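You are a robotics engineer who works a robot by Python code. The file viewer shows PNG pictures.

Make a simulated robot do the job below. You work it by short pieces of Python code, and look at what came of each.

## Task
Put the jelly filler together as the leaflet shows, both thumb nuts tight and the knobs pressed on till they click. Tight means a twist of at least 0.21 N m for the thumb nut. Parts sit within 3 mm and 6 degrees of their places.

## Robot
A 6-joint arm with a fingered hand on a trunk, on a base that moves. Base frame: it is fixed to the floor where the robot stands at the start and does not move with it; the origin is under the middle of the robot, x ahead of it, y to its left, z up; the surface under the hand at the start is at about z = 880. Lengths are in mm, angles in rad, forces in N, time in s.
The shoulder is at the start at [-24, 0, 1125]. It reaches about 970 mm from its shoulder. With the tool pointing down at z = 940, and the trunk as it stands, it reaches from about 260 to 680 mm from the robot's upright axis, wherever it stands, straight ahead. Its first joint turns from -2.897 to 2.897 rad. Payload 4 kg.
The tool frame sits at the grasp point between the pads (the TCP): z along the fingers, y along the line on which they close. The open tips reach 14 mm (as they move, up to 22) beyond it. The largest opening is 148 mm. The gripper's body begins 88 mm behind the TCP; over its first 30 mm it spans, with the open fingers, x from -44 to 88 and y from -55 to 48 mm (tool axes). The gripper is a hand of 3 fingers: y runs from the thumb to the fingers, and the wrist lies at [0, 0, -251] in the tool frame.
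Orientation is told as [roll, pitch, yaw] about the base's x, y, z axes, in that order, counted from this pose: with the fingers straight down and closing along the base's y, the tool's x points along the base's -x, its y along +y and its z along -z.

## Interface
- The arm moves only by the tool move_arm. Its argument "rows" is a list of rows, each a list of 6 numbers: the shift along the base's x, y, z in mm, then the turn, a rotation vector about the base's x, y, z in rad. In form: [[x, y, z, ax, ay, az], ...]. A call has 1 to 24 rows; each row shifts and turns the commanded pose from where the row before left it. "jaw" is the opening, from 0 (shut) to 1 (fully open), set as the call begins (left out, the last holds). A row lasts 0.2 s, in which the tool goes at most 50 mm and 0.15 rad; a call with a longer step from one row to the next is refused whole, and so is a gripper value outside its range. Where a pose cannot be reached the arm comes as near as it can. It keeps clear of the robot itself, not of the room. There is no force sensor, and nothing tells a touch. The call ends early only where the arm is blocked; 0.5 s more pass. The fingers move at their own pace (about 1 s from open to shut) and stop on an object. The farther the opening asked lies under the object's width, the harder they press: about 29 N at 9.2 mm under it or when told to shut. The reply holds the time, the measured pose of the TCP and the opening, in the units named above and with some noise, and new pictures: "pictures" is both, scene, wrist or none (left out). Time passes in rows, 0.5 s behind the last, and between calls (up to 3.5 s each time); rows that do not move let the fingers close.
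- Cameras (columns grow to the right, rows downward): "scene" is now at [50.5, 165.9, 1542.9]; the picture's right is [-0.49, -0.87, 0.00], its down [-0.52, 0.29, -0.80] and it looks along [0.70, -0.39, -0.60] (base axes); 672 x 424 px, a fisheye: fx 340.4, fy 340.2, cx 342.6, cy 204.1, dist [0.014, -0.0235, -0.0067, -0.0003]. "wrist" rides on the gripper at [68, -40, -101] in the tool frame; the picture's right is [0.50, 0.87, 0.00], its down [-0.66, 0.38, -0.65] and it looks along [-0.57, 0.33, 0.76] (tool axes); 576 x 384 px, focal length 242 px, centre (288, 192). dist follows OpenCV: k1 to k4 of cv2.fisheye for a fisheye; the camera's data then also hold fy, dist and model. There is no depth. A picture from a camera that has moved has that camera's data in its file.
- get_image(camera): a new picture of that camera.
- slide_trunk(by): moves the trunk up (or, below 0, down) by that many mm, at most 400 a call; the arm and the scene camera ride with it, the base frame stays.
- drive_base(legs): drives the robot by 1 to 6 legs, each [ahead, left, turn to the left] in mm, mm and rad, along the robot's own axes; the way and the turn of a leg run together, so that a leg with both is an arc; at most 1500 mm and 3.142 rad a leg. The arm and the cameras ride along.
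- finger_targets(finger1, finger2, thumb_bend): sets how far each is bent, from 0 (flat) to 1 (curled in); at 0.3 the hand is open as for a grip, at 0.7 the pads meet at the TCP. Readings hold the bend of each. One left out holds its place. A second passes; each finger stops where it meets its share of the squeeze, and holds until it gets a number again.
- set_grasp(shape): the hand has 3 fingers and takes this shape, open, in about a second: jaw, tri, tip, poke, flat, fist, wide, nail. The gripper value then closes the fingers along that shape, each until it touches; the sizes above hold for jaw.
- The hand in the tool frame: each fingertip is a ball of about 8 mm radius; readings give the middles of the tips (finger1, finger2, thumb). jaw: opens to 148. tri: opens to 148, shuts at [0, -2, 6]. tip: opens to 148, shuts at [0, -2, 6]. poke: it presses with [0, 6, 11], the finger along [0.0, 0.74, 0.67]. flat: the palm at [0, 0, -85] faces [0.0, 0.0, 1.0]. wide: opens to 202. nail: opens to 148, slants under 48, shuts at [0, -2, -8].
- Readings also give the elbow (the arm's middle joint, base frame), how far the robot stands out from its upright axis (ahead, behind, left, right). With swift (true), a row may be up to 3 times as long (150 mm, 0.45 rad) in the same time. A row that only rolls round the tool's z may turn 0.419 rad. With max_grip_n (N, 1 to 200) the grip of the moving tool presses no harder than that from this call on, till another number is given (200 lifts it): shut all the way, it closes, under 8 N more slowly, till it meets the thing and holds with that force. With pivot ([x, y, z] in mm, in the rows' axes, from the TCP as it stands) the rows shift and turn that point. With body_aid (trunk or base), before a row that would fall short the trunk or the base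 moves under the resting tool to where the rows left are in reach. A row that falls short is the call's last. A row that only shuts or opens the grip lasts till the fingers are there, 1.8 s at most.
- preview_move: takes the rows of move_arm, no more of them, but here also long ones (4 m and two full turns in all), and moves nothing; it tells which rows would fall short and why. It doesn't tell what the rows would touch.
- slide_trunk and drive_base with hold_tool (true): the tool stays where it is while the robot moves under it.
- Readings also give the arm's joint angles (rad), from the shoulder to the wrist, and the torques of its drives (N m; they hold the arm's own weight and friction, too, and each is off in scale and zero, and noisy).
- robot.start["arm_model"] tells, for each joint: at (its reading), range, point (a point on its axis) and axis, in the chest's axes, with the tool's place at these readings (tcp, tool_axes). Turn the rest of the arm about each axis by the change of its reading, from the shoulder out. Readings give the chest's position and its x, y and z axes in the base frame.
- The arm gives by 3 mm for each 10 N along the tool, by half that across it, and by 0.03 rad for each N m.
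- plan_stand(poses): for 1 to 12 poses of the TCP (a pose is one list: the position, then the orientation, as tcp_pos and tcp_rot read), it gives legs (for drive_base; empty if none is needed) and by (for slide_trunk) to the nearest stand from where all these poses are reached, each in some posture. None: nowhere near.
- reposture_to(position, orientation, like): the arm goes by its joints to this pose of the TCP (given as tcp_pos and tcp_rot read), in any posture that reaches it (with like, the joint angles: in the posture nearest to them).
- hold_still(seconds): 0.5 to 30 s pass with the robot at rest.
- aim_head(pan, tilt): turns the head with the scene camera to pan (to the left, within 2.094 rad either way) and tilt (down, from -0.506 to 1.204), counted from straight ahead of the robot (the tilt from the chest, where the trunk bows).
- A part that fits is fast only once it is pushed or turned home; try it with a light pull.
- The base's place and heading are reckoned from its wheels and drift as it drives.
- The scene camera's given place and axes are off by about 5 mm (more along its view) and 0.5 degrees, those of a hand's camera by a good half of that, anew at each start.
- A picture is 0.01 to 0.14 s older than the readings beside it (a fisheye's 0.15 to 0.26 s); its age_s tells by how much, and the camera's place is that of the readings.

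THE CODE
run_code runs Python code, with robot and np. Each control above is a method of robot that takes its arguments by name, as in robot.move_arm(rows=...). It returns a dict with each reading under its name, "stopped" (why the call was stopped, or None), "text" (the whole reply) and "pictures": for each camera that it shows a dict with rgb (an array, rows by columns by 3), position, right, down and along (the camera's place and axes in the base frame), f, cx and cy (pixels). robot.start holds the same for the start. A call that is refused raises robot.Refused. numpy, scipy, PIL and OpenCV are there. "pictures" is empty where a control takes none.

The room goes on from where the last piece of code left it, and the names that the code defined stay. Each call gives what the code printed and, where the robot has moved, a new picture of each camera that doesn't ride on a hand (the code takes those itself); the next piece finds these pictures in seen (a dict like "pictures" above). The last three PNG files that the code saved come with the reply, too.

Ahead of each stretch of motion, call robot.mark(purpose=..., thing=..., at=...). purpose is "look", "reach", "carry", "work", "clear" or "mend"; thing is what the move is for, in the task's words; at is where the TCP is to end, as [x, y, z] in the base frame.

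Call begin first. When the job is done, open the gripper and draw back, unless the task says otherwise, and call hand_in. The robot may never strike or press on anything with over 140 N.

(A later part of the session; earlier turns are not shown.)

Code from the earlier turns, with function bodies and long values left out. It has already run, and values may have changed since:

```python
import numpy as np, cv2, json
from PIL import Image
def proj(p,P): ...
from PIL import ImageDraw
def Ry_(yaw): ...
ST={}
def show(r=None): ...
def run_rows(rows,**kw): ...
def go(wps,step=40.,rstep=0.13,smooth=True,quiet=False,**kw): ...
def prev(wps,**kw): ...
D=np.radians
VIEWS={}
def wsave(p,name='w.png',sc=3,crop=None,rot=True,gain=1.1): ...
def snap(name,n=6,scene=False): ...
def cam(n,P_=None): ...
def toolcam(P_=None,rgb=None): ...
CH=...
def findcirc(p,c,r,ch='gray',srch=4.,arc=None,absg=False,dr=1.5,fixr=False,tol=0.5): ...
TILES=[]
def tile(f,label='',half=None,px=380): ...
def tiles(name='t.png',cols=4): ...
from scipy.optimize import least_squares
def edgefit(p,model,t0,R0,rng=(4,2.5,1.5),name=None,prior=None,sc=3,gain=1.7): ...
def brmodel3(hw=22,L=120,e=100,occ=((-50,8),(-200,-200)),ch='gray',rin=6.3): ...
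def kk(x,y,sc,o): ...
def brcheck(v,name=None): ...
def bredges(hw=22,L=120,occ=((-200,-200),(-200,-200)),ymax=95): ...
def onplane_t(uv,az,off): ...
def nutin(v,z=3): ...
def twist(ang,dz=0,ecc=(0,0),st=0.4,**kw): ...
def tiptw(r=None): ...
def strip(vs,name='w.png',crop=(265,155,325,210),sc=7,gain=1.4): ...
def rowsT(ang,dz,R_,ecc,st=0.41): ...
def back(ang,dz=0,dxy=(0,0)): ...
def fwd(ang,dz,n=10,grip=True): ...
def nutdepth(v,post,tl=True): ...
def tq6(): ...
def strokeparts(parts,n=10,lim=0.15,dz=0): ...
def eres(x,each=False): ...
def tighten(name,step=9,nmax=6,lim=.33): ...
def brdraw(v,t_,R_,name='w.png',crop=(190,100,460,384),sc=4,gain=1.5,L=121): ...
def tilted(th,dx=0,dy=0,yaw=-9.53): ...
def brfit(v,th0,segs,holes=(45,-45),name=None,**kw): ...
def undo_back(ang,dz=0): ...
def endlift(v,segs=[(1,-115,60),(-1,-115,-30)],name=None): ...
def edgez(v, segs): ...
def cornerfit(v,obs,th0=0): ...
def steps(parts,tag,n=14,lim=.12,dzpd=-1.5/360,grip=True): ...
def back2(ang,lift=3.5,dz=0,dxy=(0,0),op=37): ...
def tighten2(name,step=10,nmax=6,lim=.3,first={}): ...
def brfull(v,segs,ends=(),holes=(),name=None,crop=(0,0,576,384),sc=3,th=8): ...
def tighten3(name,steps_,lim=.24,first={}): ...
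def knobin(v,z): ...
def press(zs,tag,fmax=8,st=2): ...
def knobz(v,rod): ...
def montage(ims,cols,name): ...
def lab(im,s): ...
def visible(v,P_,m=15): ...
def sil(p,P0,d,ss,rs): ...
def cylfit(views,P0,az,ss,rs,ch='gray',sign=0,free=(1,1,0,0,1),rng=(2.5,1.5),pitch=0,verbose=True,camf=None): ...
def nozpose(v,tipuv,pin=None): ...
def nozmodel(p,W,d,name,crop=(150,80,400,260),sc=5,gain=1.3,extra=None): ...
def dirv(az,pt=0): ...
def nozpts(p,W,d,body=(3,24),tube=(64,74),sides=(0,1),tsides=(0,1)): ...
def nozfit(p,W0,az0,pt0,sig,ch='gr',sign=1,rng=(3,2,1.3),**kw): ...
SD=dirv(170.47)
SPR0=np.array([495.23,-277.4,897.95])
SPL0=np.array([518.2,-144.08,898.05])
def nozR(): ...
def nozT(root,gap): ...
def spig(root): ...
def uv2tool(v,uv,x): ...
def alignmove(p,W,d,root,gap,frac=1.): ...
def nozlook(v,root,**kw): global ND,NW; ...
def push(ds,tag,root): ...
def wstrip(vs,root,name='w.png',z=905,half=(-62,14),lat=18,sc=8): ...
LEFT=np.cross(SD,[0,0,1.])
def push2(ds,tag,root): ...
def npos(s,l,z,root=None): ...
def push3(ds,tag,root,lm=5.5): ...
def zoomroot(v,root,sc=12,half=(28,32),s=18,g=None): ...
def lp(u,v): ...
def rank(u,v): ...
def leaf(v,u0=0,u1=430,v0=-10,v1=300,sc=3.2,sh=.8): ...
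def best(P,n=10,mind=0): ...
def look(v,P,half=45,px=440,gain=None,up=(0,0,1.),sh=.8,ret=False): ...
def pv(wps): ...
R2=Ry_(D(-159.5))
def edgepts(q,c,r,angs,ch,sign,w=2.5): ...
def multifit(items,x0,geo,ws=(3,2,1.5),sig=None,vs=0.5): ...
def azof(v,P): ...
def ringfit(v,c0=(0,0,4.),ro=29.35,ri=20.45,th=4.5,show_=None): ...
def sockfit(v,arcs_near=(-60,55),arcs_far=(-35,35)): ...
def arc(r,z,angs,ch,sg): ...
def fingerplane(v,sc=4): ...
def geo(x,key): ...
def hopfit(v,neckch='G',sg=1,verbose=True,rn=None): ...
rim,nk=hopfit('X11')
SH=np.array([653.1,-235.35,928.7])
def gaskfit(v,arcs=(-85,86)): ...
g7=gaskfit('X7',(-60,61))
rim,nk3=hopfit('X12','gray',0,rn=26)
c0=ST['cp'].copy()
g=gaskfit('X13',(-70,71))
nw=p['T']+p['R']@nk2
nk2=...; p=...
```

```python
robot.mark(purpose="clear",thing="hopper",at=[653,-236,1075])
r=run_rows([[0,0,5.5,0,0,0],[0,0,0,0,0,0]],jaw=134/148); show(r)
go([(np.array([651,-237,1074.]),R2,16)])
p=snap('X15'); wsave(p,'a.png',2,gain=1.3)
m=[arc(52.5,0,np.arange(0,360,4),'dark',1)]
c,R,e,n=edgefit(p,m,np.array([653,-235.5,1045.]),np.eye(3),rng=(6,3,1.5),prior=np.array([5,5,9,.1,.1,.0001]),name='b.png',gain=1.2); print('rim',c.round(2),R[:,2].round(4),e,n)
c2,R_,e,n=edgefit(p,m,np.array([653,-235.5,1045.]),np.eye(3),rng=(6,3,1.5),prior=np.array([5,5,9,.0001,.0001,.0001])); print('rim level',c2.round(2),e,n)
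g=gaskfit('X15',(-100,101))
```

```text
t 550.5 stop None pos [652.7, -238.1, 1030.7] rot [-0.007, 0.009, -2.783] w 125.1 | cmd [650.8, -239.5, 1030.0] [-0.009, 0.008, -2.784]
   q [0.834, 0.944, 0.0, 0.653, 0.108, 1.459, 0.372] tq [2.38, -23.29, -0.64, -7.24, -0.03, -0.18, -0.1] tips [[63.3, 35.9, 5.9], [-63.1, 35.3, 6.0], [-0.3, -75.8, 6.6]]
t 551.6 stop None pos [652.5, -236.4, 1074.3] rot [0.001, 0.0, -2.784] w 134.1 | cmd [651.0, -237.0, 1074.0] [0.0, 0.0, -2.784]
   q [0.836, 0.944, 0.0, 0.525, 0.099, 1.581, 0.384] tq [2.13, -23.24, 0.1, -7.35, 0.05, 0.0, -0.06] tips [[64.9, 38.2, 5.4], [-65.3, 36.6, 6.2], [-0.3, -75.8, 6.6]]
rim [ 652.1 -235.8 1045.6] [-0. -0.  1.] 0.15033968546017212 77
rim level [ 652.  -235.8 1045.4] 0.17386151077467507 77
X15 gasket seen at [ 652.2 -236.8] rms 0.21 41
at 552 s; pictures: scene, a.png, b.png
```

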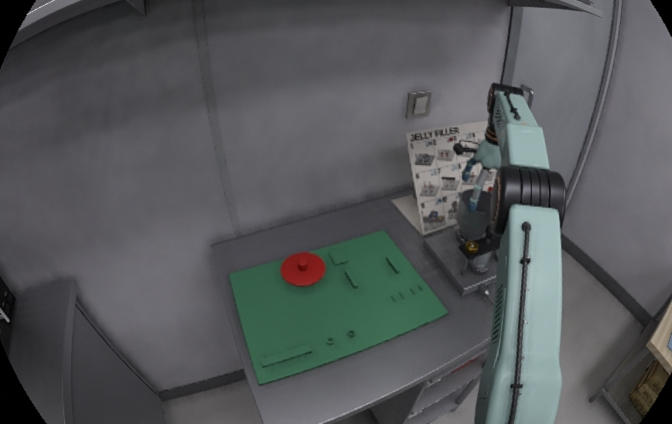

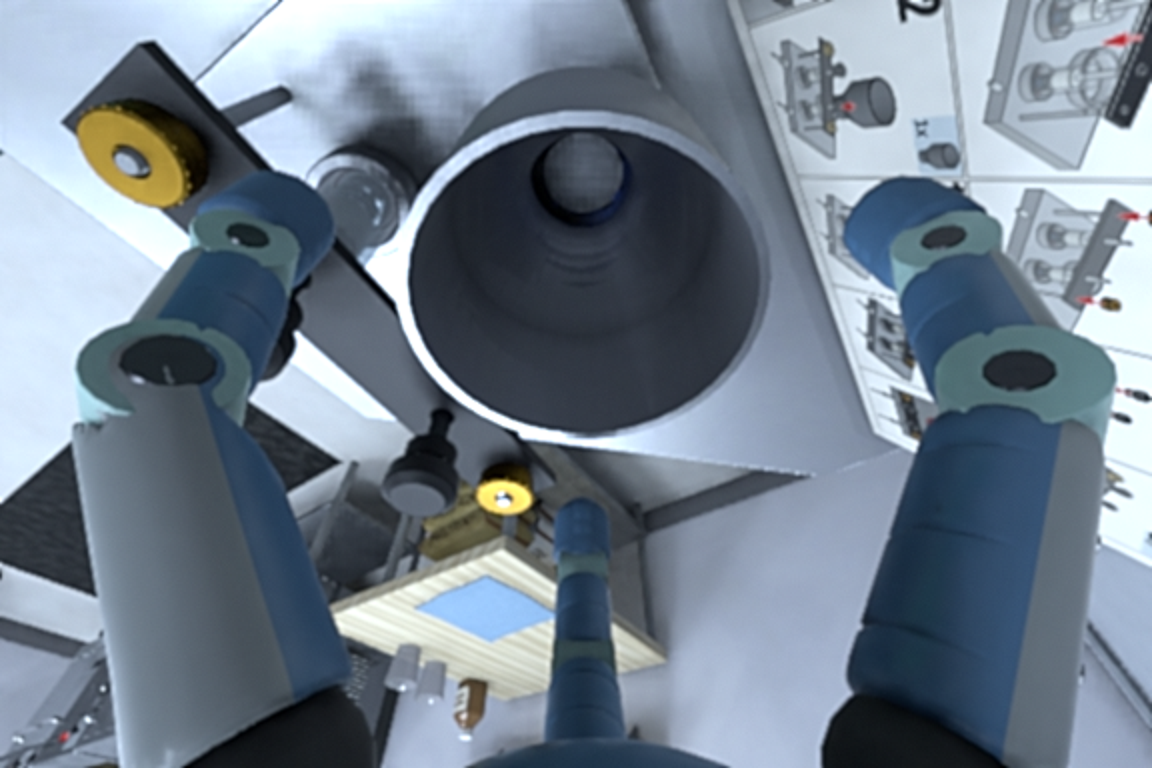

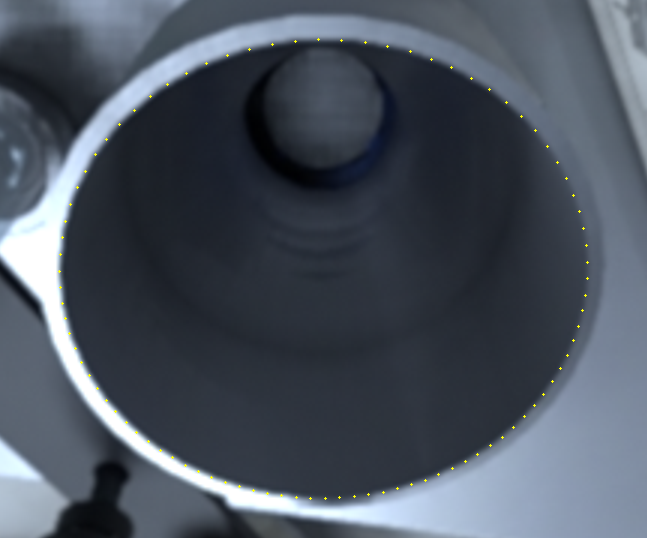

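```python
HR=np.array([652.3,-235.8,1045.5]); LC=np.array([797.9,213.4,901.])
robot.mark(purpose="reach",thing="lid",at=[798,213.4,921])
go([(np.array([660,-190,1086.]),R2,30),(np.array([700,-50,1075.]),R2),(np.array([785,180,990.]),R2),(np.array([796,212.6,965.]),R2,25),(np.array([796,212.6,950.]),R2,15)],step=45,jaw=42/148)
p=snap('X16'); wsave(p,'a.png',2,gain=1.2)
TILES.clear(); f=findcirc(p,LC,58.4,'red',srch=4); tile(f,'lid'); print(f['c'],f['r'],f['frac'],p['T']); tiles()
```

```text
t 554.9 stop None pos [799.6, 214.3, 949.9] rot [0.0, 0.0, -2.784] w 41.8 | cmd [796.0, 212.6, 950.0] [0.0, 0.0, -2.784]
   q [0.073, 0.723, 0.0, 1.246, 0.01, 1.042, 1.138] tq [0.48, -21.4, 0.03, -6.91, 0.04, -0.17, -0.06] tips [[25.5, 14.2, 5.9], [-25.3, 14.4, 5.9], [0.2, -28.9, 6.0]]
[802.7 216.1 901. ] 57.49850746095807 0.8055555555555556 [799.1 215.  950.7]
at 555 s; pictures: scene, a.png, t.png
```

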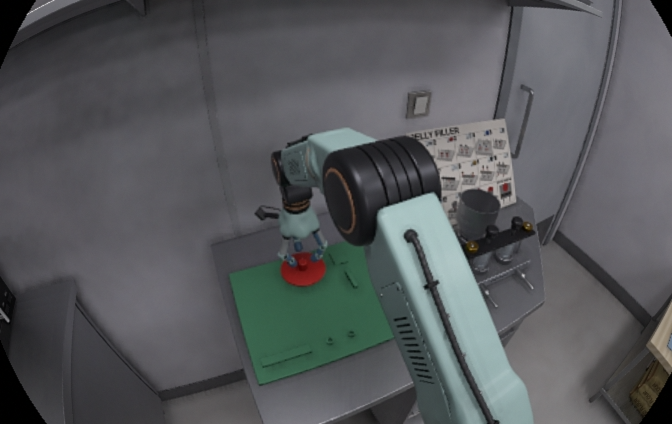

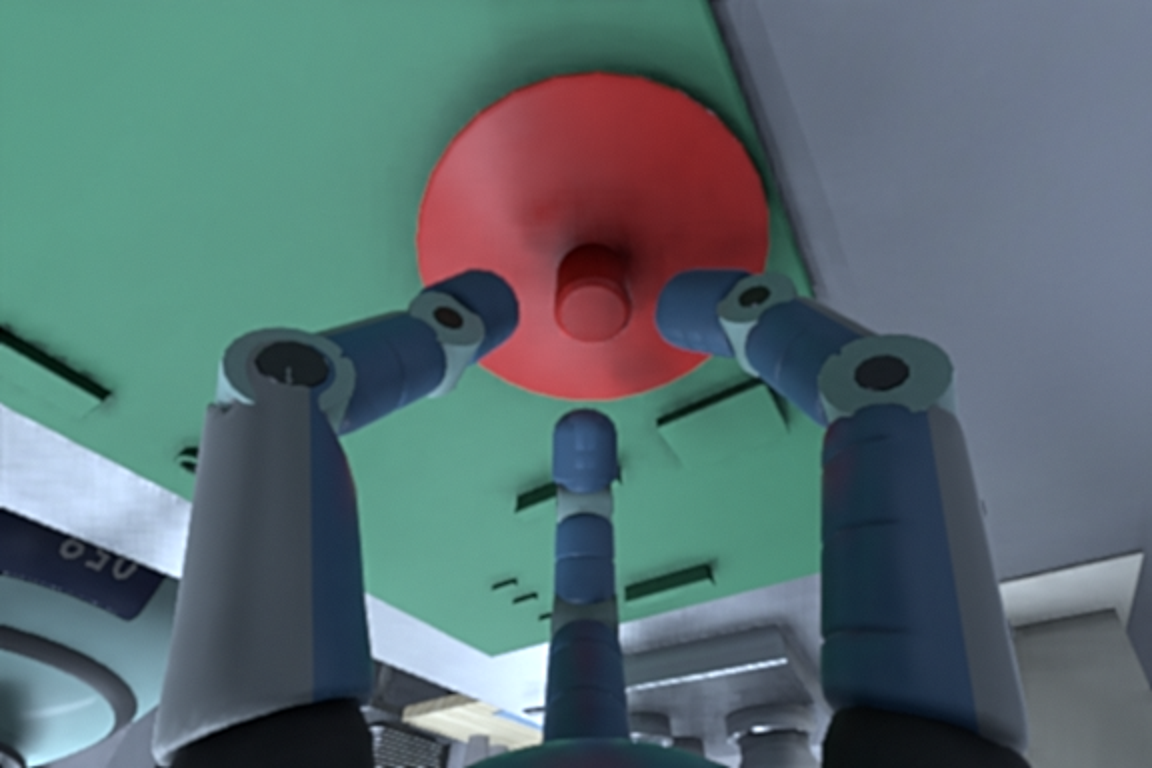

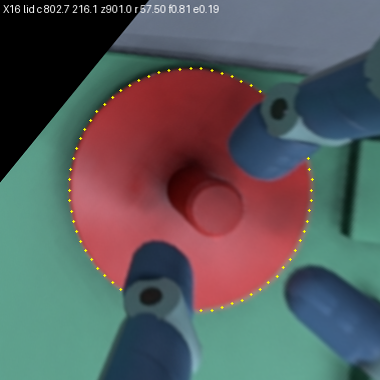

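```python
LC=np.array([800.5,214.5,898.])
def geo(x,key): return {'t':([x[0],x[1],x[2]],x[4]),'b':([x[0],x[1],x[3]],x[4]),'kt':([x[0],x[1],x[5]],x[6]),'kb':([x[0],x[1],x[7]],x[6])}[key]
it=[]
a=azof('X16',LC); it+=[('X16','t',a+np.r_[-30:31:5,-95:-75:5,80:95:5],'red',1),('X16','b',a+180+np.r_[-55:56:5],'red',1),('X16','kt',a+np.r_[-70:71:10],'G',0),('X16','kb',a+180+np.r_[-60:61:10],'R',-1)]
a=azof('Q2',LC); it+=[('Q2','t',a+np.r_[-95:-25:5,60:95:5],'red',1),('Q2','b',a+180+np.r_[0:65:5],'red',1)]
a=azof('F2',LC); it+=[('F2','t',a+np.r_[-95:-25:5],'red',1),('F2','b',a+180+np.r_[-20:65:5],'red',1),('F2','kb',a+180+np.r_[-60:61:10],'R',-1)]
a=azof('J4',LC); it+=[('J4','t',a+np.r_[25:95:5],'red',1),('J4','b',a+180+np.r_[-65:5:5],'red',1),('J4','kt',a+np.r_[-70:71:10],'red',1),('J4','kb',a+180+np.r_[-60:61:10],'R',-1)]
a=azof('X9',LC); it+=[('X9','b',a+180+np.r_[-55:56:5],'red',1)]
x=multifit(it,[800.5,214.5,899,895,58.5,925,11.5,903],geo,ws=(5,3,2,1.5),vs=.8)
ims=[]
for v in('X16','Q2','F2','J4'):
    im,vc=look(v,[x[0],x[1],903],half=70,px=640,ret=True); dr=ImageDraw.Draw(im)
    for key in('t','b','kt','kb'):
        c,r_=geo(x,key)
        for u in proj(vc,np.array(c)+r_*np.array([dirv(a) for a in np.arange(0,360,6 if r_>20 else 20)])): dr.ellipse([u[0]-1,u[1]-1,u[0]+1,u[1]+1],fill=(255,255,0))
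    ims.append(im)
montage(ims,2,'a.png'); LX=x
```

```text
x [801.47, 214.16, 899.84, 896.32, 57.78, 923.32, 11.31, 899.79] offs {'F2': [-1.7, -0.8, 0.6], 'J4': [0.1, -0.8, -0.1], 'Q2': [-0.4, 0.2, -0.2], 'X16': [0.7, 1.4, -0.1], 'X9': [0.4, 0.2, 0.0]}
[('X16', 't', 16, 0.25), ('X16', 'b', 21, 0.56), ('X16', 'kt', 15, 0.23), ('X16', 'kb', 11, 0.2), ('Q2', 't', 19, 0.25), ('Q2', 'b', 12, 0.63), ('F2', 't', 14, 0.44), ('F2', 'b', 14, 0.64), ('F2', 'kb', 13, 0.19), ('J4', 't', 14, 0.24), ('J4', 'b', 12, 0.58), ('J4', 'kt', 15, 0.39), ('J4', 'kb', 13, 0.11), ('X9', 'b', 14, 0.34)]
at 555 s; pictures: a.png
```

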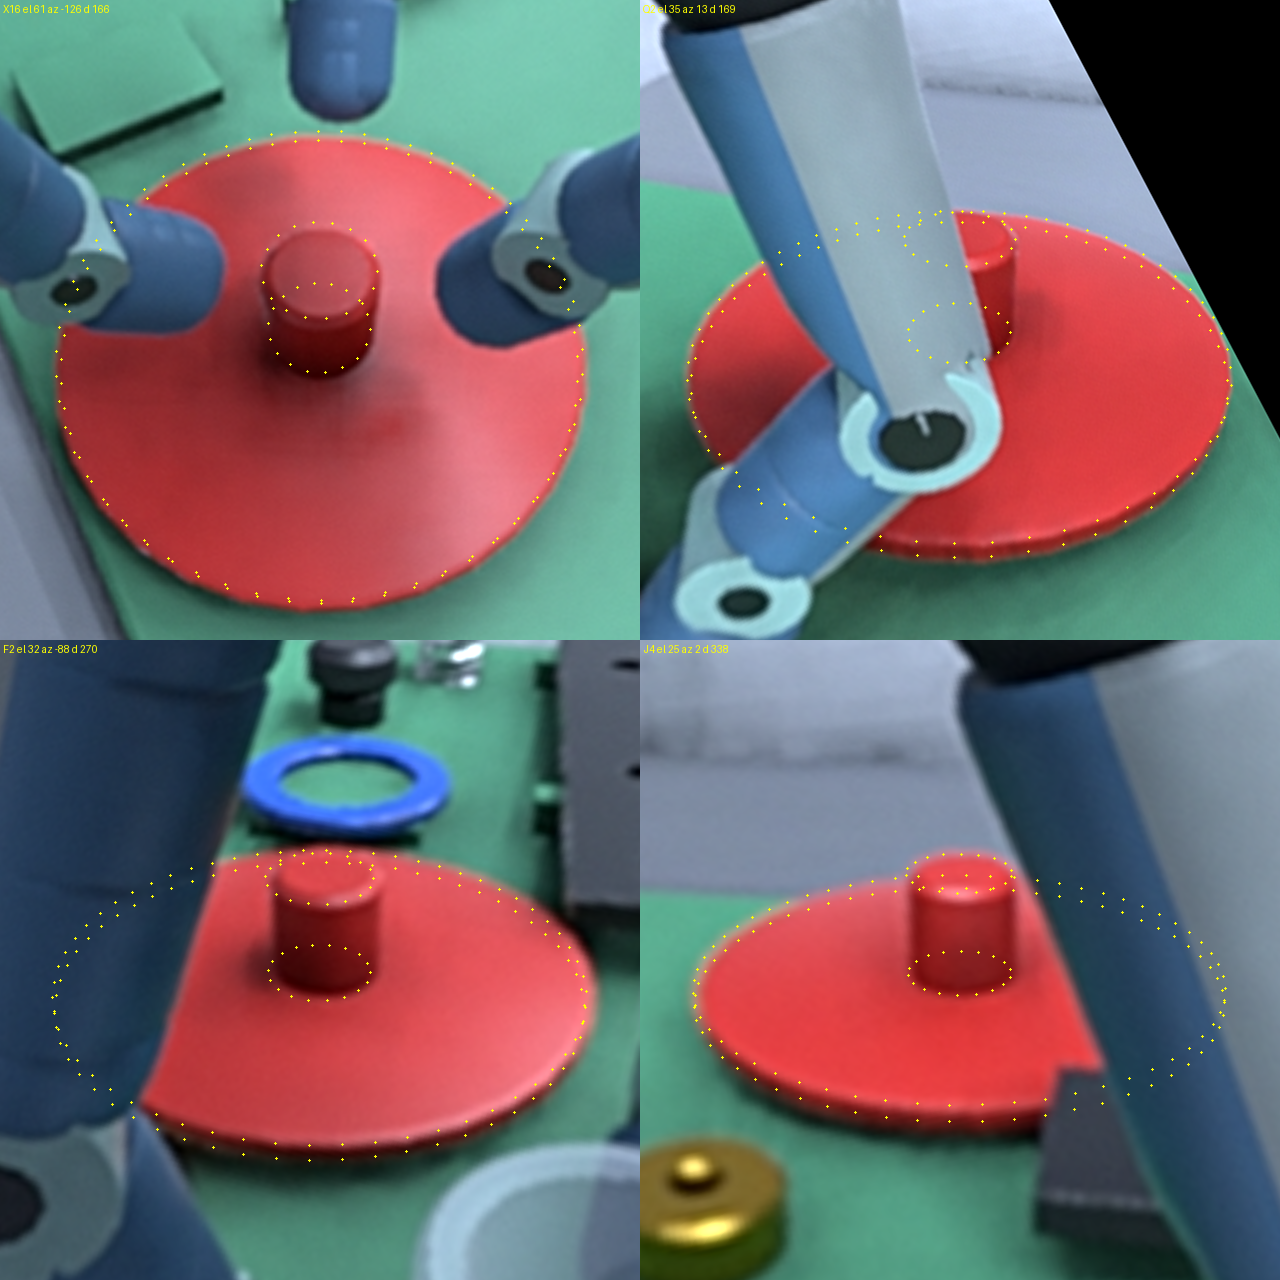

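```python
def lidfit(v,z0,free=False,show_=None):
    t=toolcam(rgb=VIEWS[v]['rgb']); F=np.diag([1.,-1,-1])
    for k_ in('position','right','down','along'): t[k_]=F@t[k_]
    a0=np.degrees(np.arctan2(*(-t['position'][[1,0]])))
    m=[arc(57.9,0,a0+np.r_[-80:-13:4,14:81:4],'red',1),arc(57.9,-3.3,a0+180+np.r_[-50:51:4],'red',1),arc(57.9,0,a0+180+np.r_[-80:-50:4,52:80:4],'red',1),arc(11.3,23.5,a0+np.r_[-60:61:10],'G',0)]
    s=.1 if free else .0001
    c,R,e,n=edgefit(t,m,np.array([0,0,-z0]),np.eye(3),rng=(5,3,1.5),prior=np.array([5,5,9,s,s,.0001]),name=show_,gain=1.2)
    print(v,'lid top centre (tool)',(F@c).round(2).tolist(),'normal',(F@R[:,2]).round(3).tolist(),'rms',round(e,2),n); return F@c,F@R[:,2]
go([(np.array([798.9,213.0,935.]),R2,10),(np.array([798.9,213.0,918.6]),R2,8)])
p=snap('X17'); lc,ln=lidfit('X17',19.5,show_='a.png'); print(p['T'],p['T']+p['R']@lc)
```

```text
t 556.3 stop None pos [801.5, 213.6, 920.4] rot [0.0, 0.0, -2.784] w 41.8 | cmd [798.9, 213.0, 918.6] [0.0, 0.0, -2.784]
   q [0.072, 0.77, 0.0, 1.248, 0.01, 0.99, 1.138] tq [0.38, -21.5, -0.36, -6.96, -0.04, -0.1, -0.06] tips [[25.5, 14.2, 5.9], [-25.3, 14.4, 5.9], [0.2, -28.9, 6.0]]
X17 lid top centre (tool) [0.08, 0.4, 19.82] normal [-0.0, 0.0, -1.0] rms 0.48 80
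[801.8 214.2 920.1] [802.  213.8 900.2]
at 556 s; pictures: scene, a.png
```

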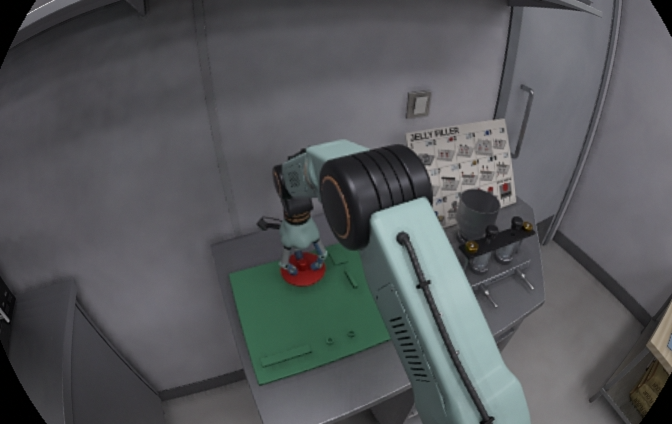

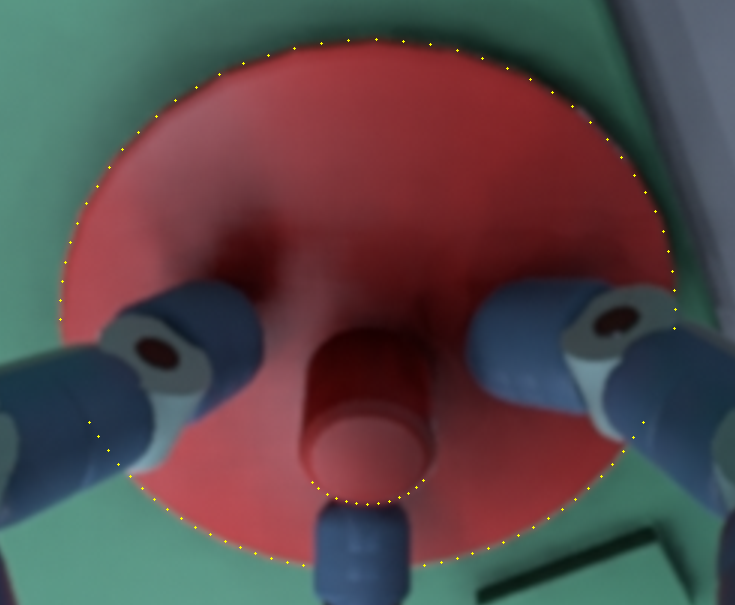

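```python
r=run_rows([[0,0,0,0,0,0]]*3,jaw=16/148,max_grip_n=200); show(r)
p=snap('X18'); lidfit('X18',19.8,True)
robot.mark(purpose="carry",thing="lid",at=[652,-236,1069])
go([(ST['cp']+[0,0,22],None,8)],smooth=False)
p=snap('X19'); lidfit('X17',19.8,True); lc,ln=lidfit('X19',19.8,True,show_='a.png')
```

```text
t 557.5 stop None pos [801.6, 213.6, 920.3] rot [0.0, 0.001, -2.784] w 21.2 | cmd [798.9, 213.0, 918.6] [0.0, 0.0, -2.784]
   q [0.072, 0.77, 0.0, 1.248, 0.01, 0.99, 1.138] tq [0.09, -22.05, -0.36, -6.96, -0.02, -0.07, -0.06] tips [[15.1, 8.4, 5.2], [-14.2, 8.4, 4.8], [-0.6, -15.7, 4.5]]
X18 lid top centre (tool) [0.3, 0.64, 17.95] normal [-0.009, 0.008, -1.0] rms 0.39 67
t 558.5 stop None pos [802.7, 214.1, 942.4] rot [0.001, 0.001, -2.784] w 21.4 | cmd [798.9, 213.0, 940.6] [0.0, 0.0, -2.784]
   q [0.072, 0.74, 0.0, 1.237, 0.01, 1.03, 1.138] tq [0.12, -21.24, -0.15, -7.43, -0.07, -0.01, -0.02] tips [[15.1, 8.4, 5.2], [-14.2, 8.4, 4.8], [-0.1, -17.6, 4.9]]
X17 lid top centre (tool) [0.17, 0.46, 19.64] normal [-0.004, 0.006, -1.0] rms 0.43 80
X19 lid top centre (tool) [0.17, 0.6, 18.51] normal [-0.003, 0.001, -1.0] rms 0.44 74
at 559 s; pictures: scene, a.png
```

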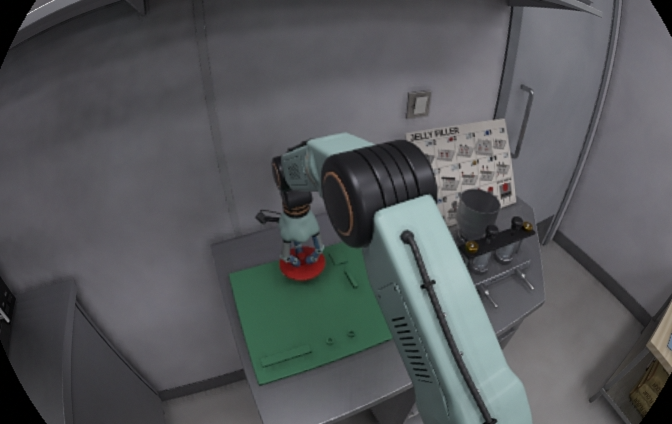

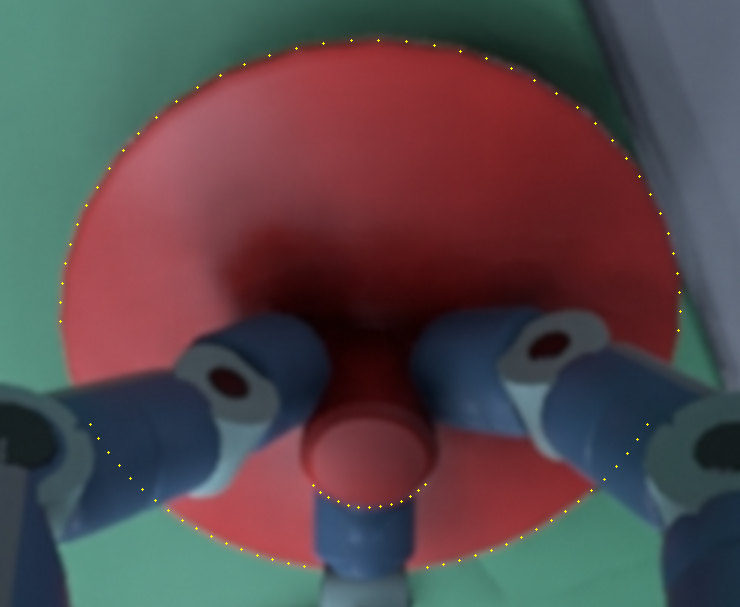

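```python
wps=[(np.array([785,160,1000.]),R2),(np.array([705,-40,1092.]),R2),(np.array([660,-170,1094.]),R2),(np.array([650.2,-236.5,1089.]),R2,22),(np.array([650.2,-236.5,1085.]),R2,6)]
prev(wps,step=40)
go(wps,step=40)
p=snap('X20'); wsave(p,'a.png',2,gain=1.2); lc,ln=lidfit('X20',18.5,True)
print('lid world',(p['T']+p['R']@lc).round(2),'normal',(p['R']@ln).round(4),'hopper',HR)
```

```text
18 every row is in reach
fingertips at the last pose, as now bent (base frame): [[670.0, -239.0, 1081.0], [643.0, -248.0, 1081.0], [647.0, -220.0, 1081.0]]
t 562.5 stop None pos [652.9, -235.3, 1086.5] rot [0.0, 0.001, -2.784] w 21.0 | cmd [650.2, -236.5, 1085.0] [0.0, 0.0, -2.784]
   q [0.838, 0.949, 0.0, 0.48, 0.099, 1.621, 0.387] tq [1.85, -23.91, -0.23, -7.49, -0.13, -0.14, -0.02] tips [[14.5, 8.6, 5.2], [-14.2, 8.4, 4.8], [-0.1, -17.6, 4.9]]
X20 lid top centre (tool) [0.45, 0.17, 18.73] normal [0.011, 0.003, -1.0] rms 0.44 74
lid world [ 652.9 -235.  1068.2] normal [0. 0. 1.] hopper [ 652.3 -235.8 1045.5]
at 563 s; pictures: scene, a.png
```

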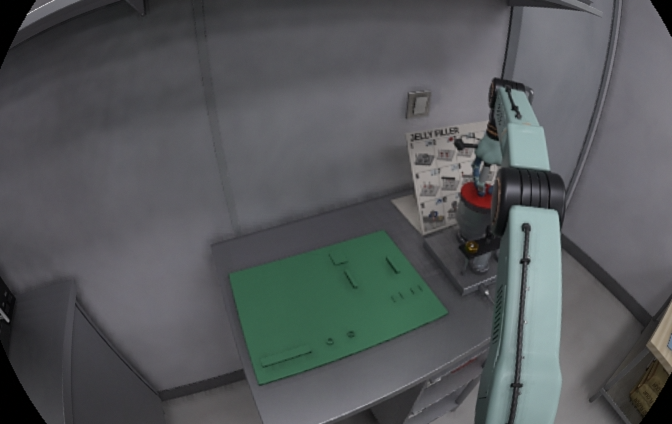

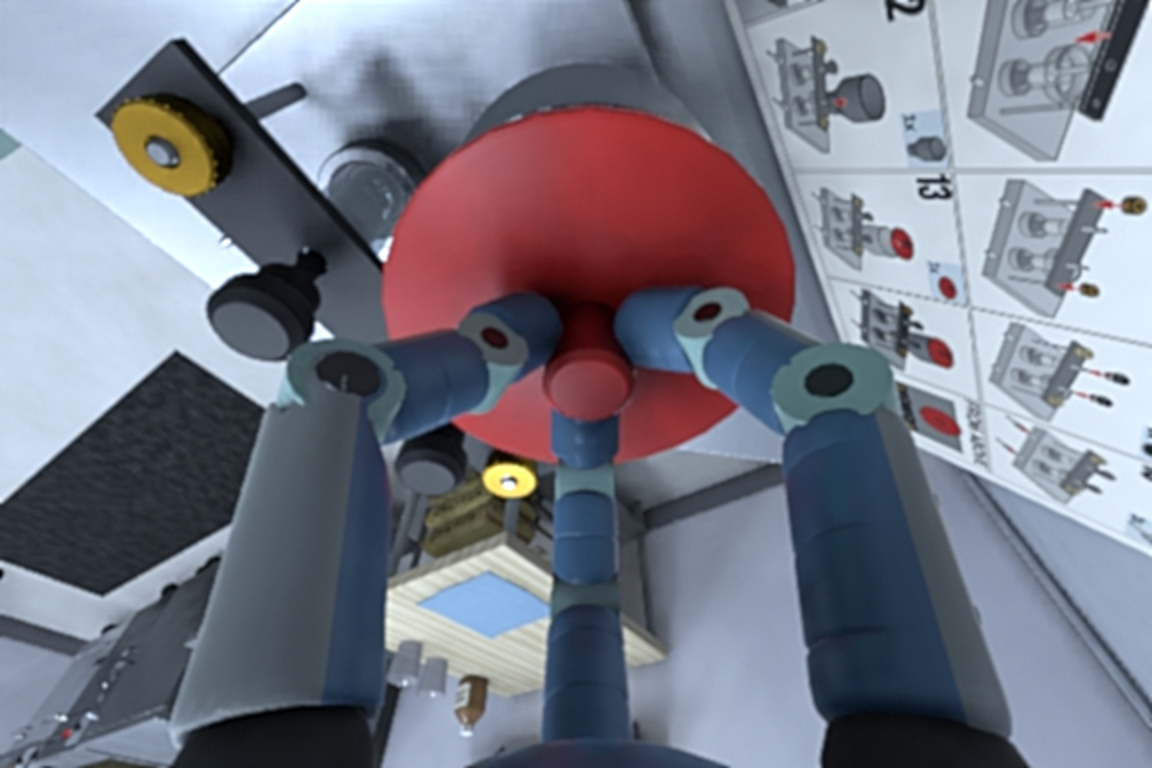

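```python
def shoulderfit(v,zs):
    q=cam(v); a=azof(v,HR); x=HR[:2].copy()
    for w in(4,2,1.5):
        u,U,nn=edgepts(q,[x[0],x[1],zs],55.9,a+180+np.arange(-48,49,3.),'gray',-1,w)
        s=least_squares(lambda y:((proj(q,np.array([y[0],y[1],zs])+55.9*u)-U)*nn).sum(1),x,loss='soft_l1',f_scale=.3); x=s.x
    return x,np.std(s.fun).round(2),len(u)
for zs in(975,980,985): print(zs,shoulderfit('X15',zs),shoulderfit('X20',zs))
TILES.clear()
for v in('X15','X20'):
    f=findcirc(cam(v),[566.7,-119.2,1011],15,'yellow',srch=4,dr=2.5); tile(f,'nut'); print(v,f['c'].round(2),round(f['r'],2))
tiles()
```

```text
975 (array([ 651.1, -236.3]), np.float64(0.26), 19) (array([ 651.6, -236.1]), np.float64(0.19), 20)
980 (array([ 651.9, -236. ]), np.float64(0.24), 20) (array([ 652.4, -235.9]), np.float64(0.17), 20)
985 (array([ 652.9, -235.8]), np.float64(0.2), 19) (array([ 653.2, -235.6]), np.float64(0.15), 20)
X15 [ 564.  -119.1 1011. ] 14.42
X20 [ 565.2 -119.4 1011. ] 15.05
at 563 s; pictures: t.png
```

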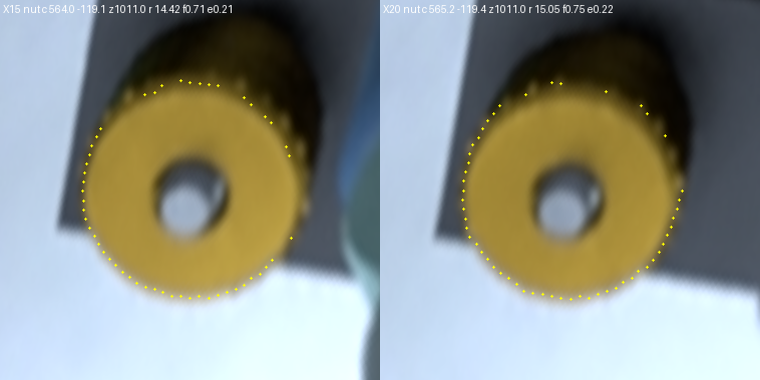

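```python
for i,(z,st) in enumerate([(1069.5,4),(1063.5,3)]):
    go([(np.r_[649.9,-237.0,z],None,st)],smooth=False,quiet=True); r=ST['r']; p=snap('X21_%d'%i,n=4)
    lc,ln=lidfit('X21_%d'%i,18.5,True)
    print('cmd',z,'T',p['T'].round(1),'lag',(p['T']-ST['cp']).round(1),'lid world',(p['T']+p['R']@lc).round(1),(p['R']@ln).round(3).tolist(),'tq',r['joint torques'])
    if p['T'][2]-z>4.5: break
wsave(p,'a.png',2,gain=1.2)
```

```text
X21_0 lid top centre (tool) [0.43, 0.16, 18.64] normal [0.007, 0.007, -1.0] rms 0.41 71
cmd 1069.5 T [ 652.7 -235.6 1070.7] lag [2.8 1.4 1.2] lid world [ 653.2 -235.6 1052. ] [0.008, -0.003, 1.0] tq [2.34, -24.0, 0.14, -7.75, -0.04, -0.12, -0.09]
X21_1 lid top centre (tool) [0.49, 0.19, 18.47] normal [0.003, 0.01, -1.0] rms 0.4 73
cmd 1063.5 T [ 652.4 -235.7 1067.7] lag [2.5 1.3 4.2] lid world [ 653.  -235.7 1049.2] [0.002, -0.008, 1.0] tq [2.17, -19.57, -0.16, -5.3, -0.12, 0.01, -0.12]
at 564 s; pictures: scene, a.png
```

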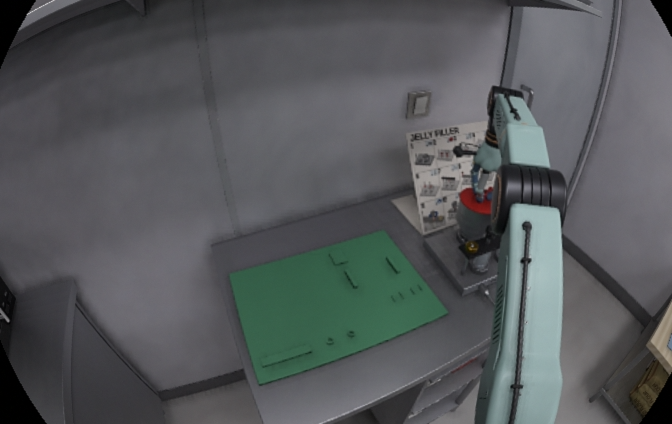

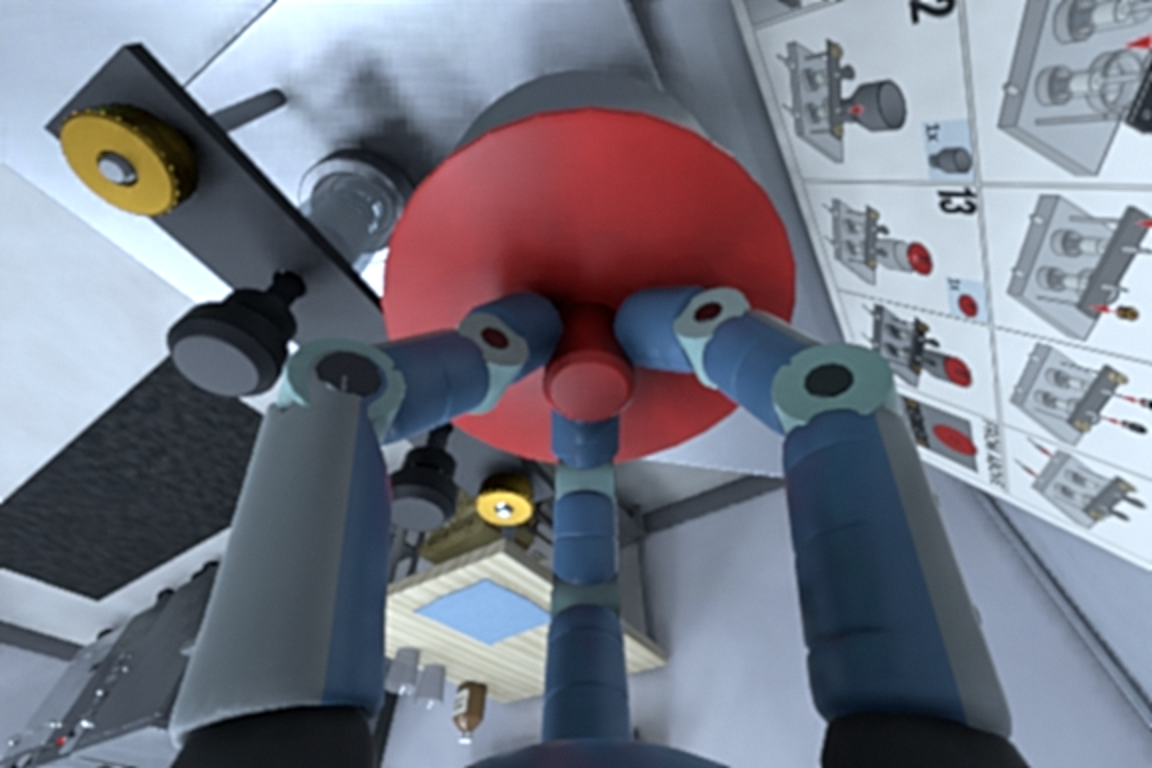

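```python
robot.mark(purpose="clear",thing="lid",at=[560,40,1130])
r=run_rows([[0,0,3.5,0,0,0],[0,0,0,0,0,0]],jaw=70/148); show(r)
wps=[(np.array([648,-235,1088.]),R2,14),(np.array([640,-226,1104.]),R2,16),(np.array([615,-120,1130.]),Ry_(D(-145))),(np.array([560,40,1130.]),Ry_(D(-105)))]
prev(wps,step=40)
p=snap('X22',n=4); lc,ln=lidfit('X22',18.5,True); print((p['T']+p['R']@lc).round(1),(p['R']@ln).round(3).tolist(),ST['r']['fingertips'])
```

```text
t 565.2 stop None pos [652.1, -235.6, 1067.5] rot [-0.001, 0.001, -2.785] w 52.5 | cmd [649.9, -237.0, 1067.0] [0.0, 0.0, -2.784]
   q [0.836, 0.932, 0.0, 0.572, 0.099, 1.548, 0.382] tq [2.26, -23.36, -0.24, -7.32, -0.09, -0.05, -0.04] tips [[30.4, 16.7, 6.1], [-27.6, 15.9, 6.5], [0.1, -35.1, 5.9]]
13 every row is in reach
fingertips at the last pose, as now bent (base frame): [[587.0, 66.0, 1125.0], [572.0, 9.0, 1125.0], [528.0, 51.0, 1125.0]]
X22 lid top centre (tool) [0.57, 0.27, 18.05] normal [0.002, 0.009, -1.0] rms 0.42 79
[ 653.5 -235.5 1050.2] [0.003, -0.009, 1.0] [[30.4, 16.7, 6.1], [-27.6, 15.9, 6.5], [0.1, -35.1, 5.9]]
at 565 s; pictures: scene
```

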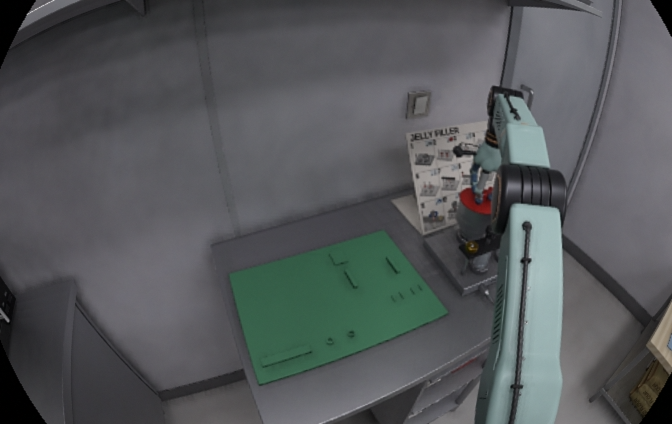

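```python
go(wps[:2],step=40,quiet=True)
go([(np.array([610,-120,1130.]),Ry_(D(-145))),(np.array([520,60,1110.]),Ry_(D(-100)))],step=40,jaw=1.0)
p=snap('X23',n=8,scene=True); wsave(p,'a.png',2,gain=1.2)
look('X23',[575,-215,975],half=190,px=900).save('b.png')
s=VIEWS['X23_s']; Image.fromarray(np.clip(np.asarray(s['rgb'],np.float32)*1.6,0,255).astype(np.uint8)).crop((390,110,570,330)).resize((900,1100),Image.BICUBIC).save('s.png')
```

```text
t 568.9 stop None pos [523.0, 61.4, 1110.4] rot [0.006, -0.008, -1.743] w 146.8 | cmd [520.0, 60.0, 1110.0] [0.0, 0.0, -1.745]
   q [0.559, -0.012, 0.0, 1.97, 0.075, 1.066, -0.415] tq [0.83, -8.86, -0.43, -7.12, -0.03, 0.02, -0.06] tips [[71.0, 41.5, 5.8], [-72.3, 40.7, 5.7], [-0.5, -82.1, 6.4]]
at 569 s; pictures: scene, a.png, b.png, s.png
```

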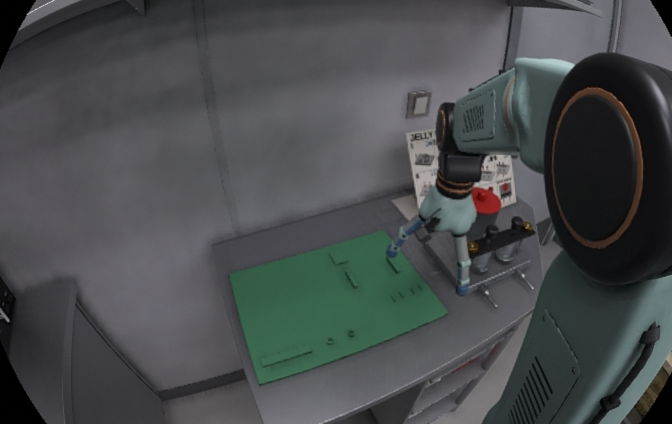

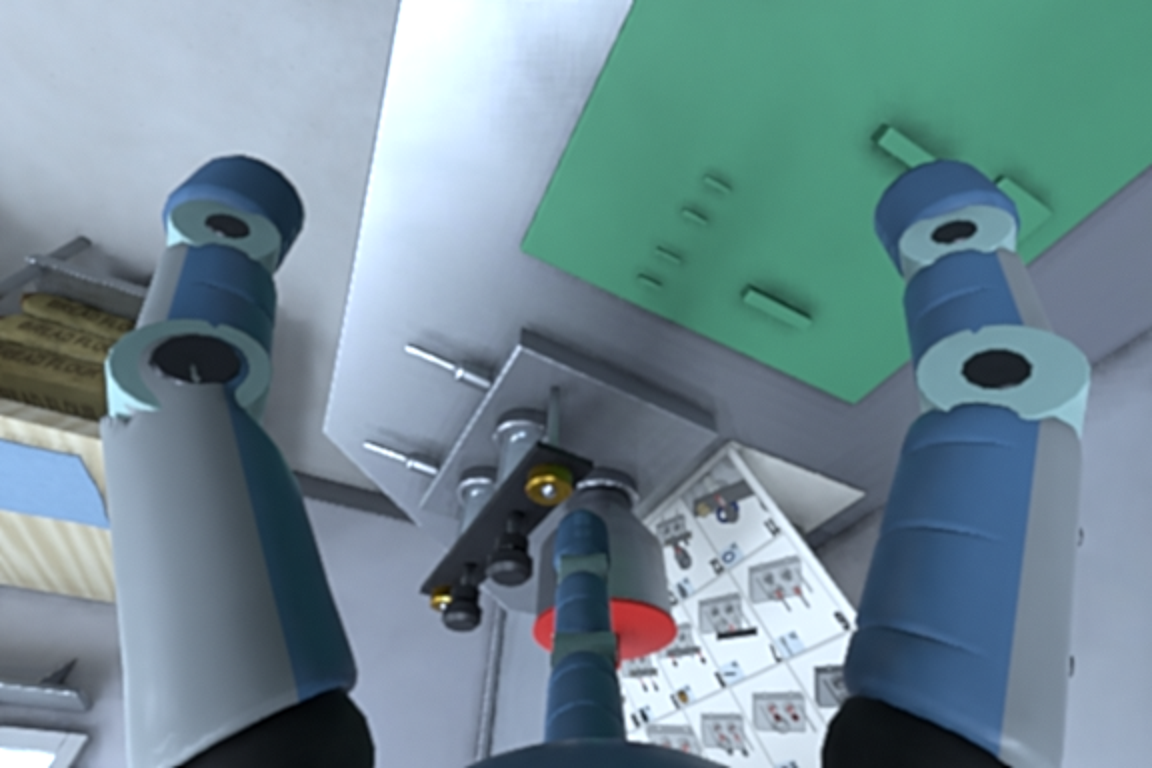

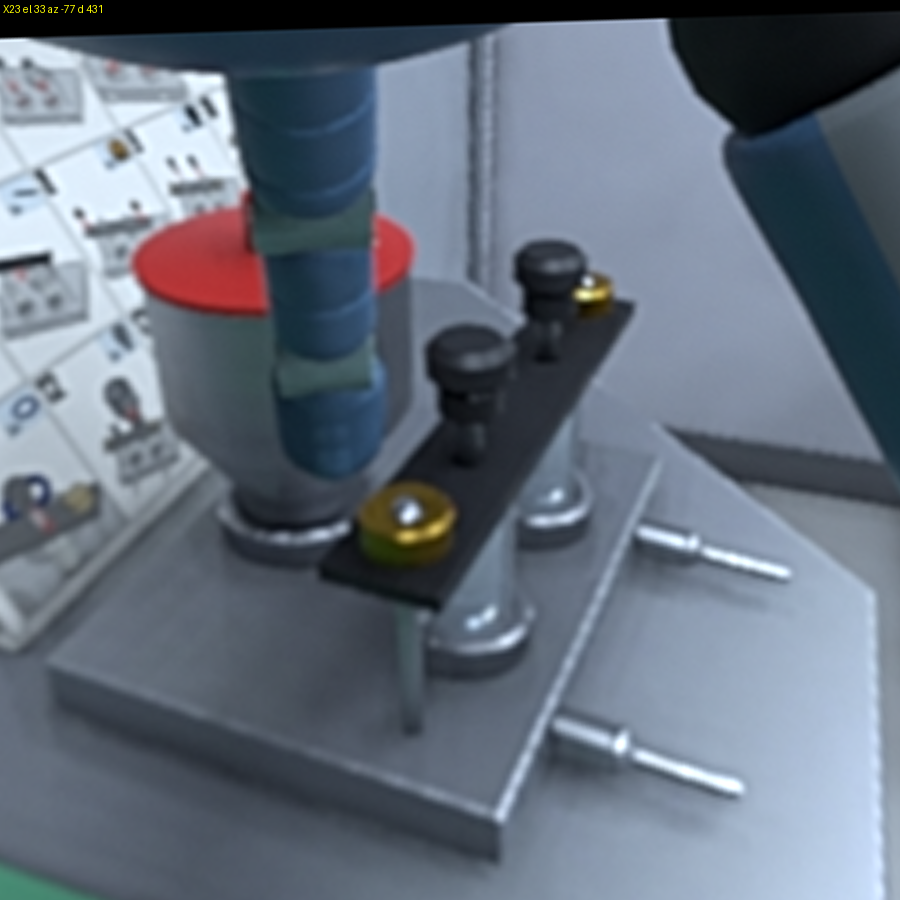

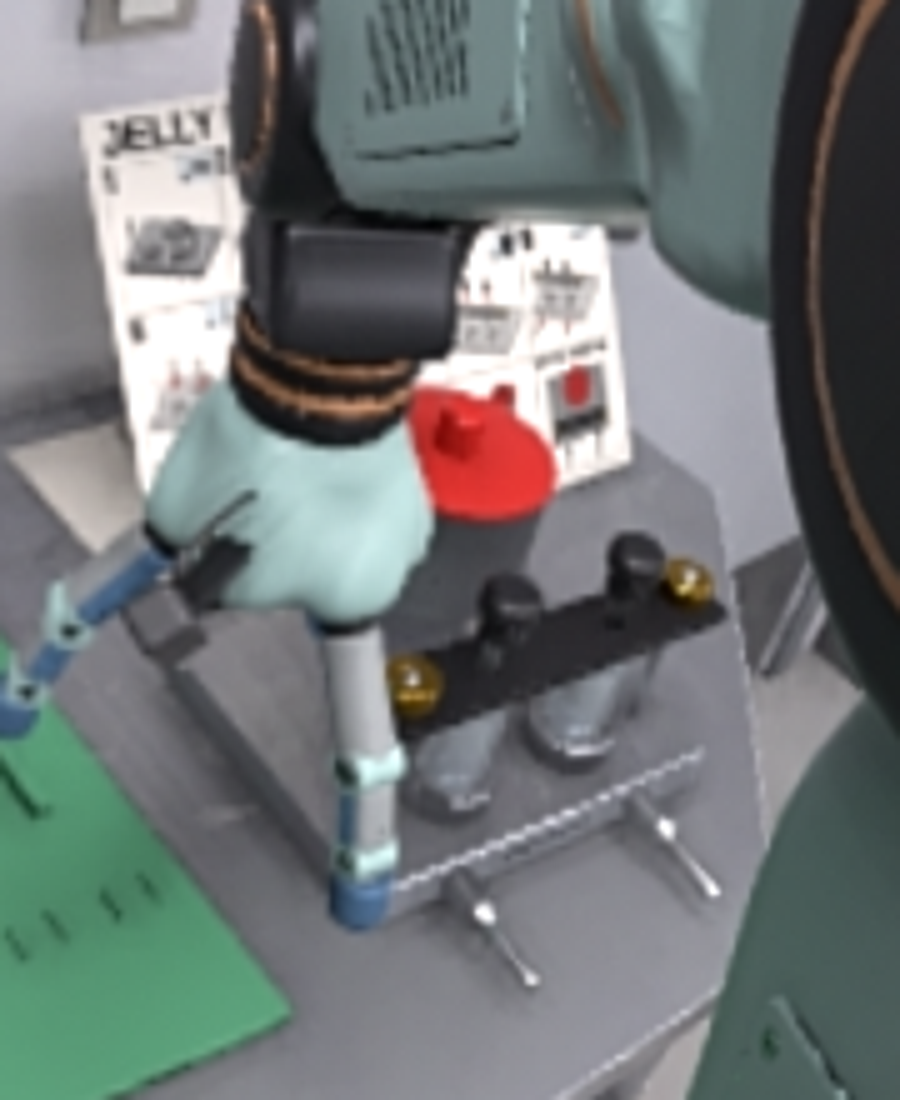

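```python
ims=[]
for root in(SPL0,SPR0):
    im,vc=look('X23',root+35*SD,half=55,px=600,ret=True); dr=ImageDraw.Draw(im)
    ss=np.r_[np.arange(0,28,2.5),np.arange(36,76,3.)]; rr=np.where(ss<30,9,3.6-(ss-35)*.022); a_=np.linspace(0,6.28,25)[:,None]
    pts=np.concatenate(sil(vc,root,SD,ss,rr)+[root+s*SD+r_*(np.cos(a_)*LEFT+np.sin(a_)*[0,0,1.]) for s,r_ in[(0,9),(75.5,2.6)]]+[np.array([root+l*LEFT+[0,0,12.5] for l in np.arange(-40,41,4.)])])
    for u in proj(vc,pts): dr.ellipse([u[0]-1,u[1]-1,u[0]+1,u[1]+1],fill=(255,0,0))
    ims.append(im)
for P,circ in [([560,-150,1020],[([566.7,-119.2,1011],15),([566.7,-119.2,999],15),([557,-173.6,1048],15.8)]),([640,-240,1040],[([652.8,-235.6,1049.3],57.9),([541.4,-261.8,1048],15.8)])]:
    im,vc=look('X23',P,half=(60 if P[0]<600 else 115),px=600,ret=True); dr=ImageDraw.Draw(im)
    for c,r_ in circ:
        for u in proj(vc,np.array(c)+r_*np.array([dirv(a) for a in np.arange(0,360,6 if r_>20 else 15)])): dr.ellipse([u[0]-1,u[1]-1,u[0]+1,u[1]+1],fill=(0,255,255))
    ims.append(im)
montage(ims,2,'a.png')
```

```text
at 569 s; pictures: a.png
```

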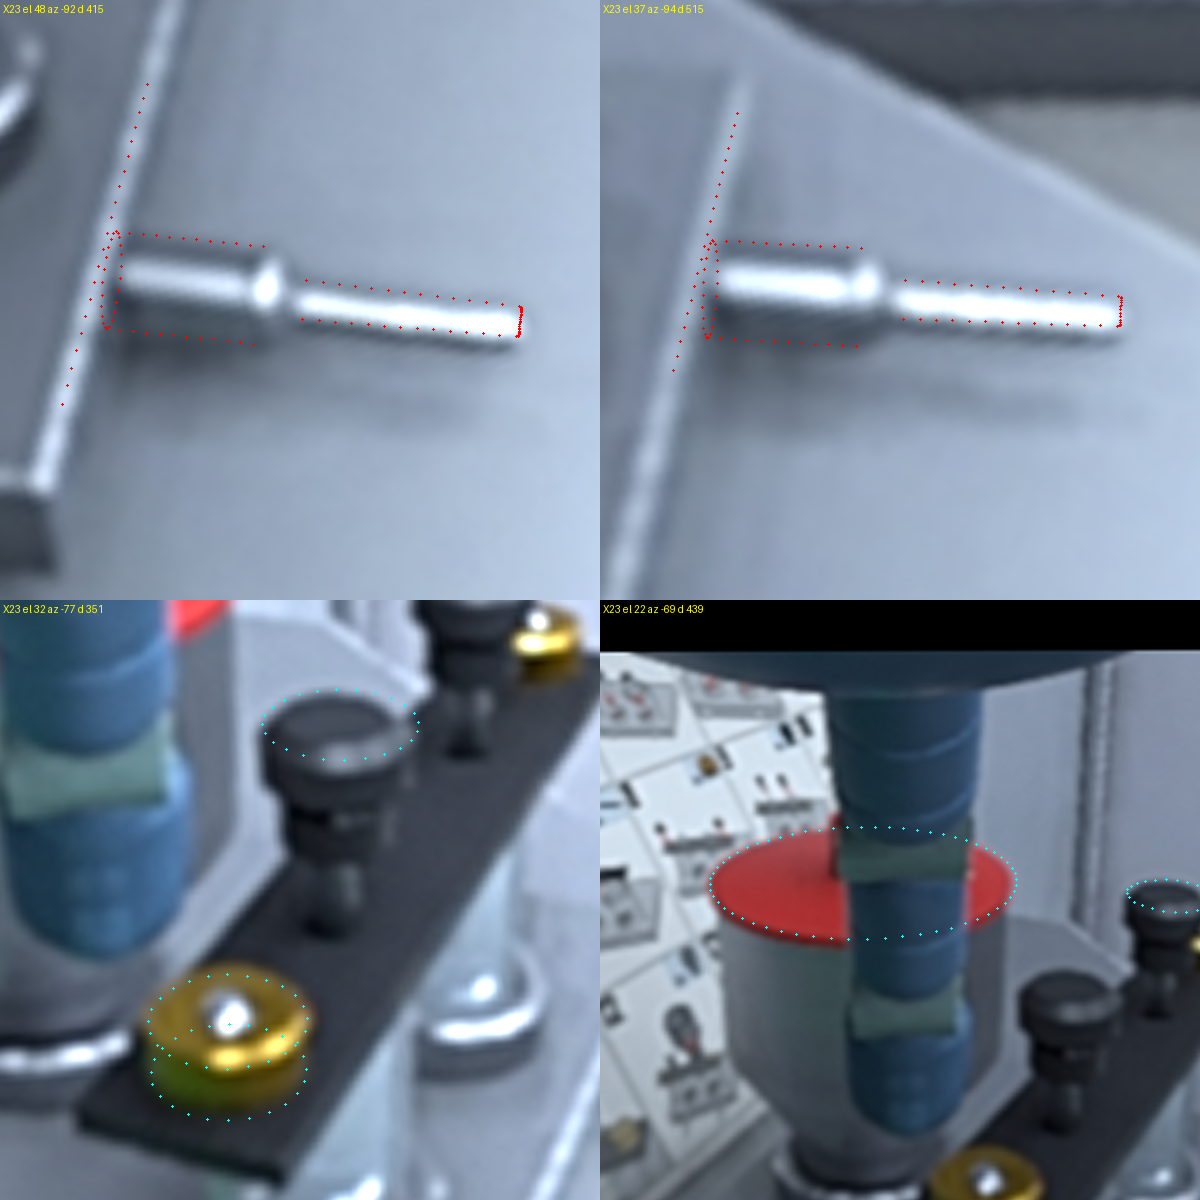

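Request:
hand_in()

```text
Handed in.
```

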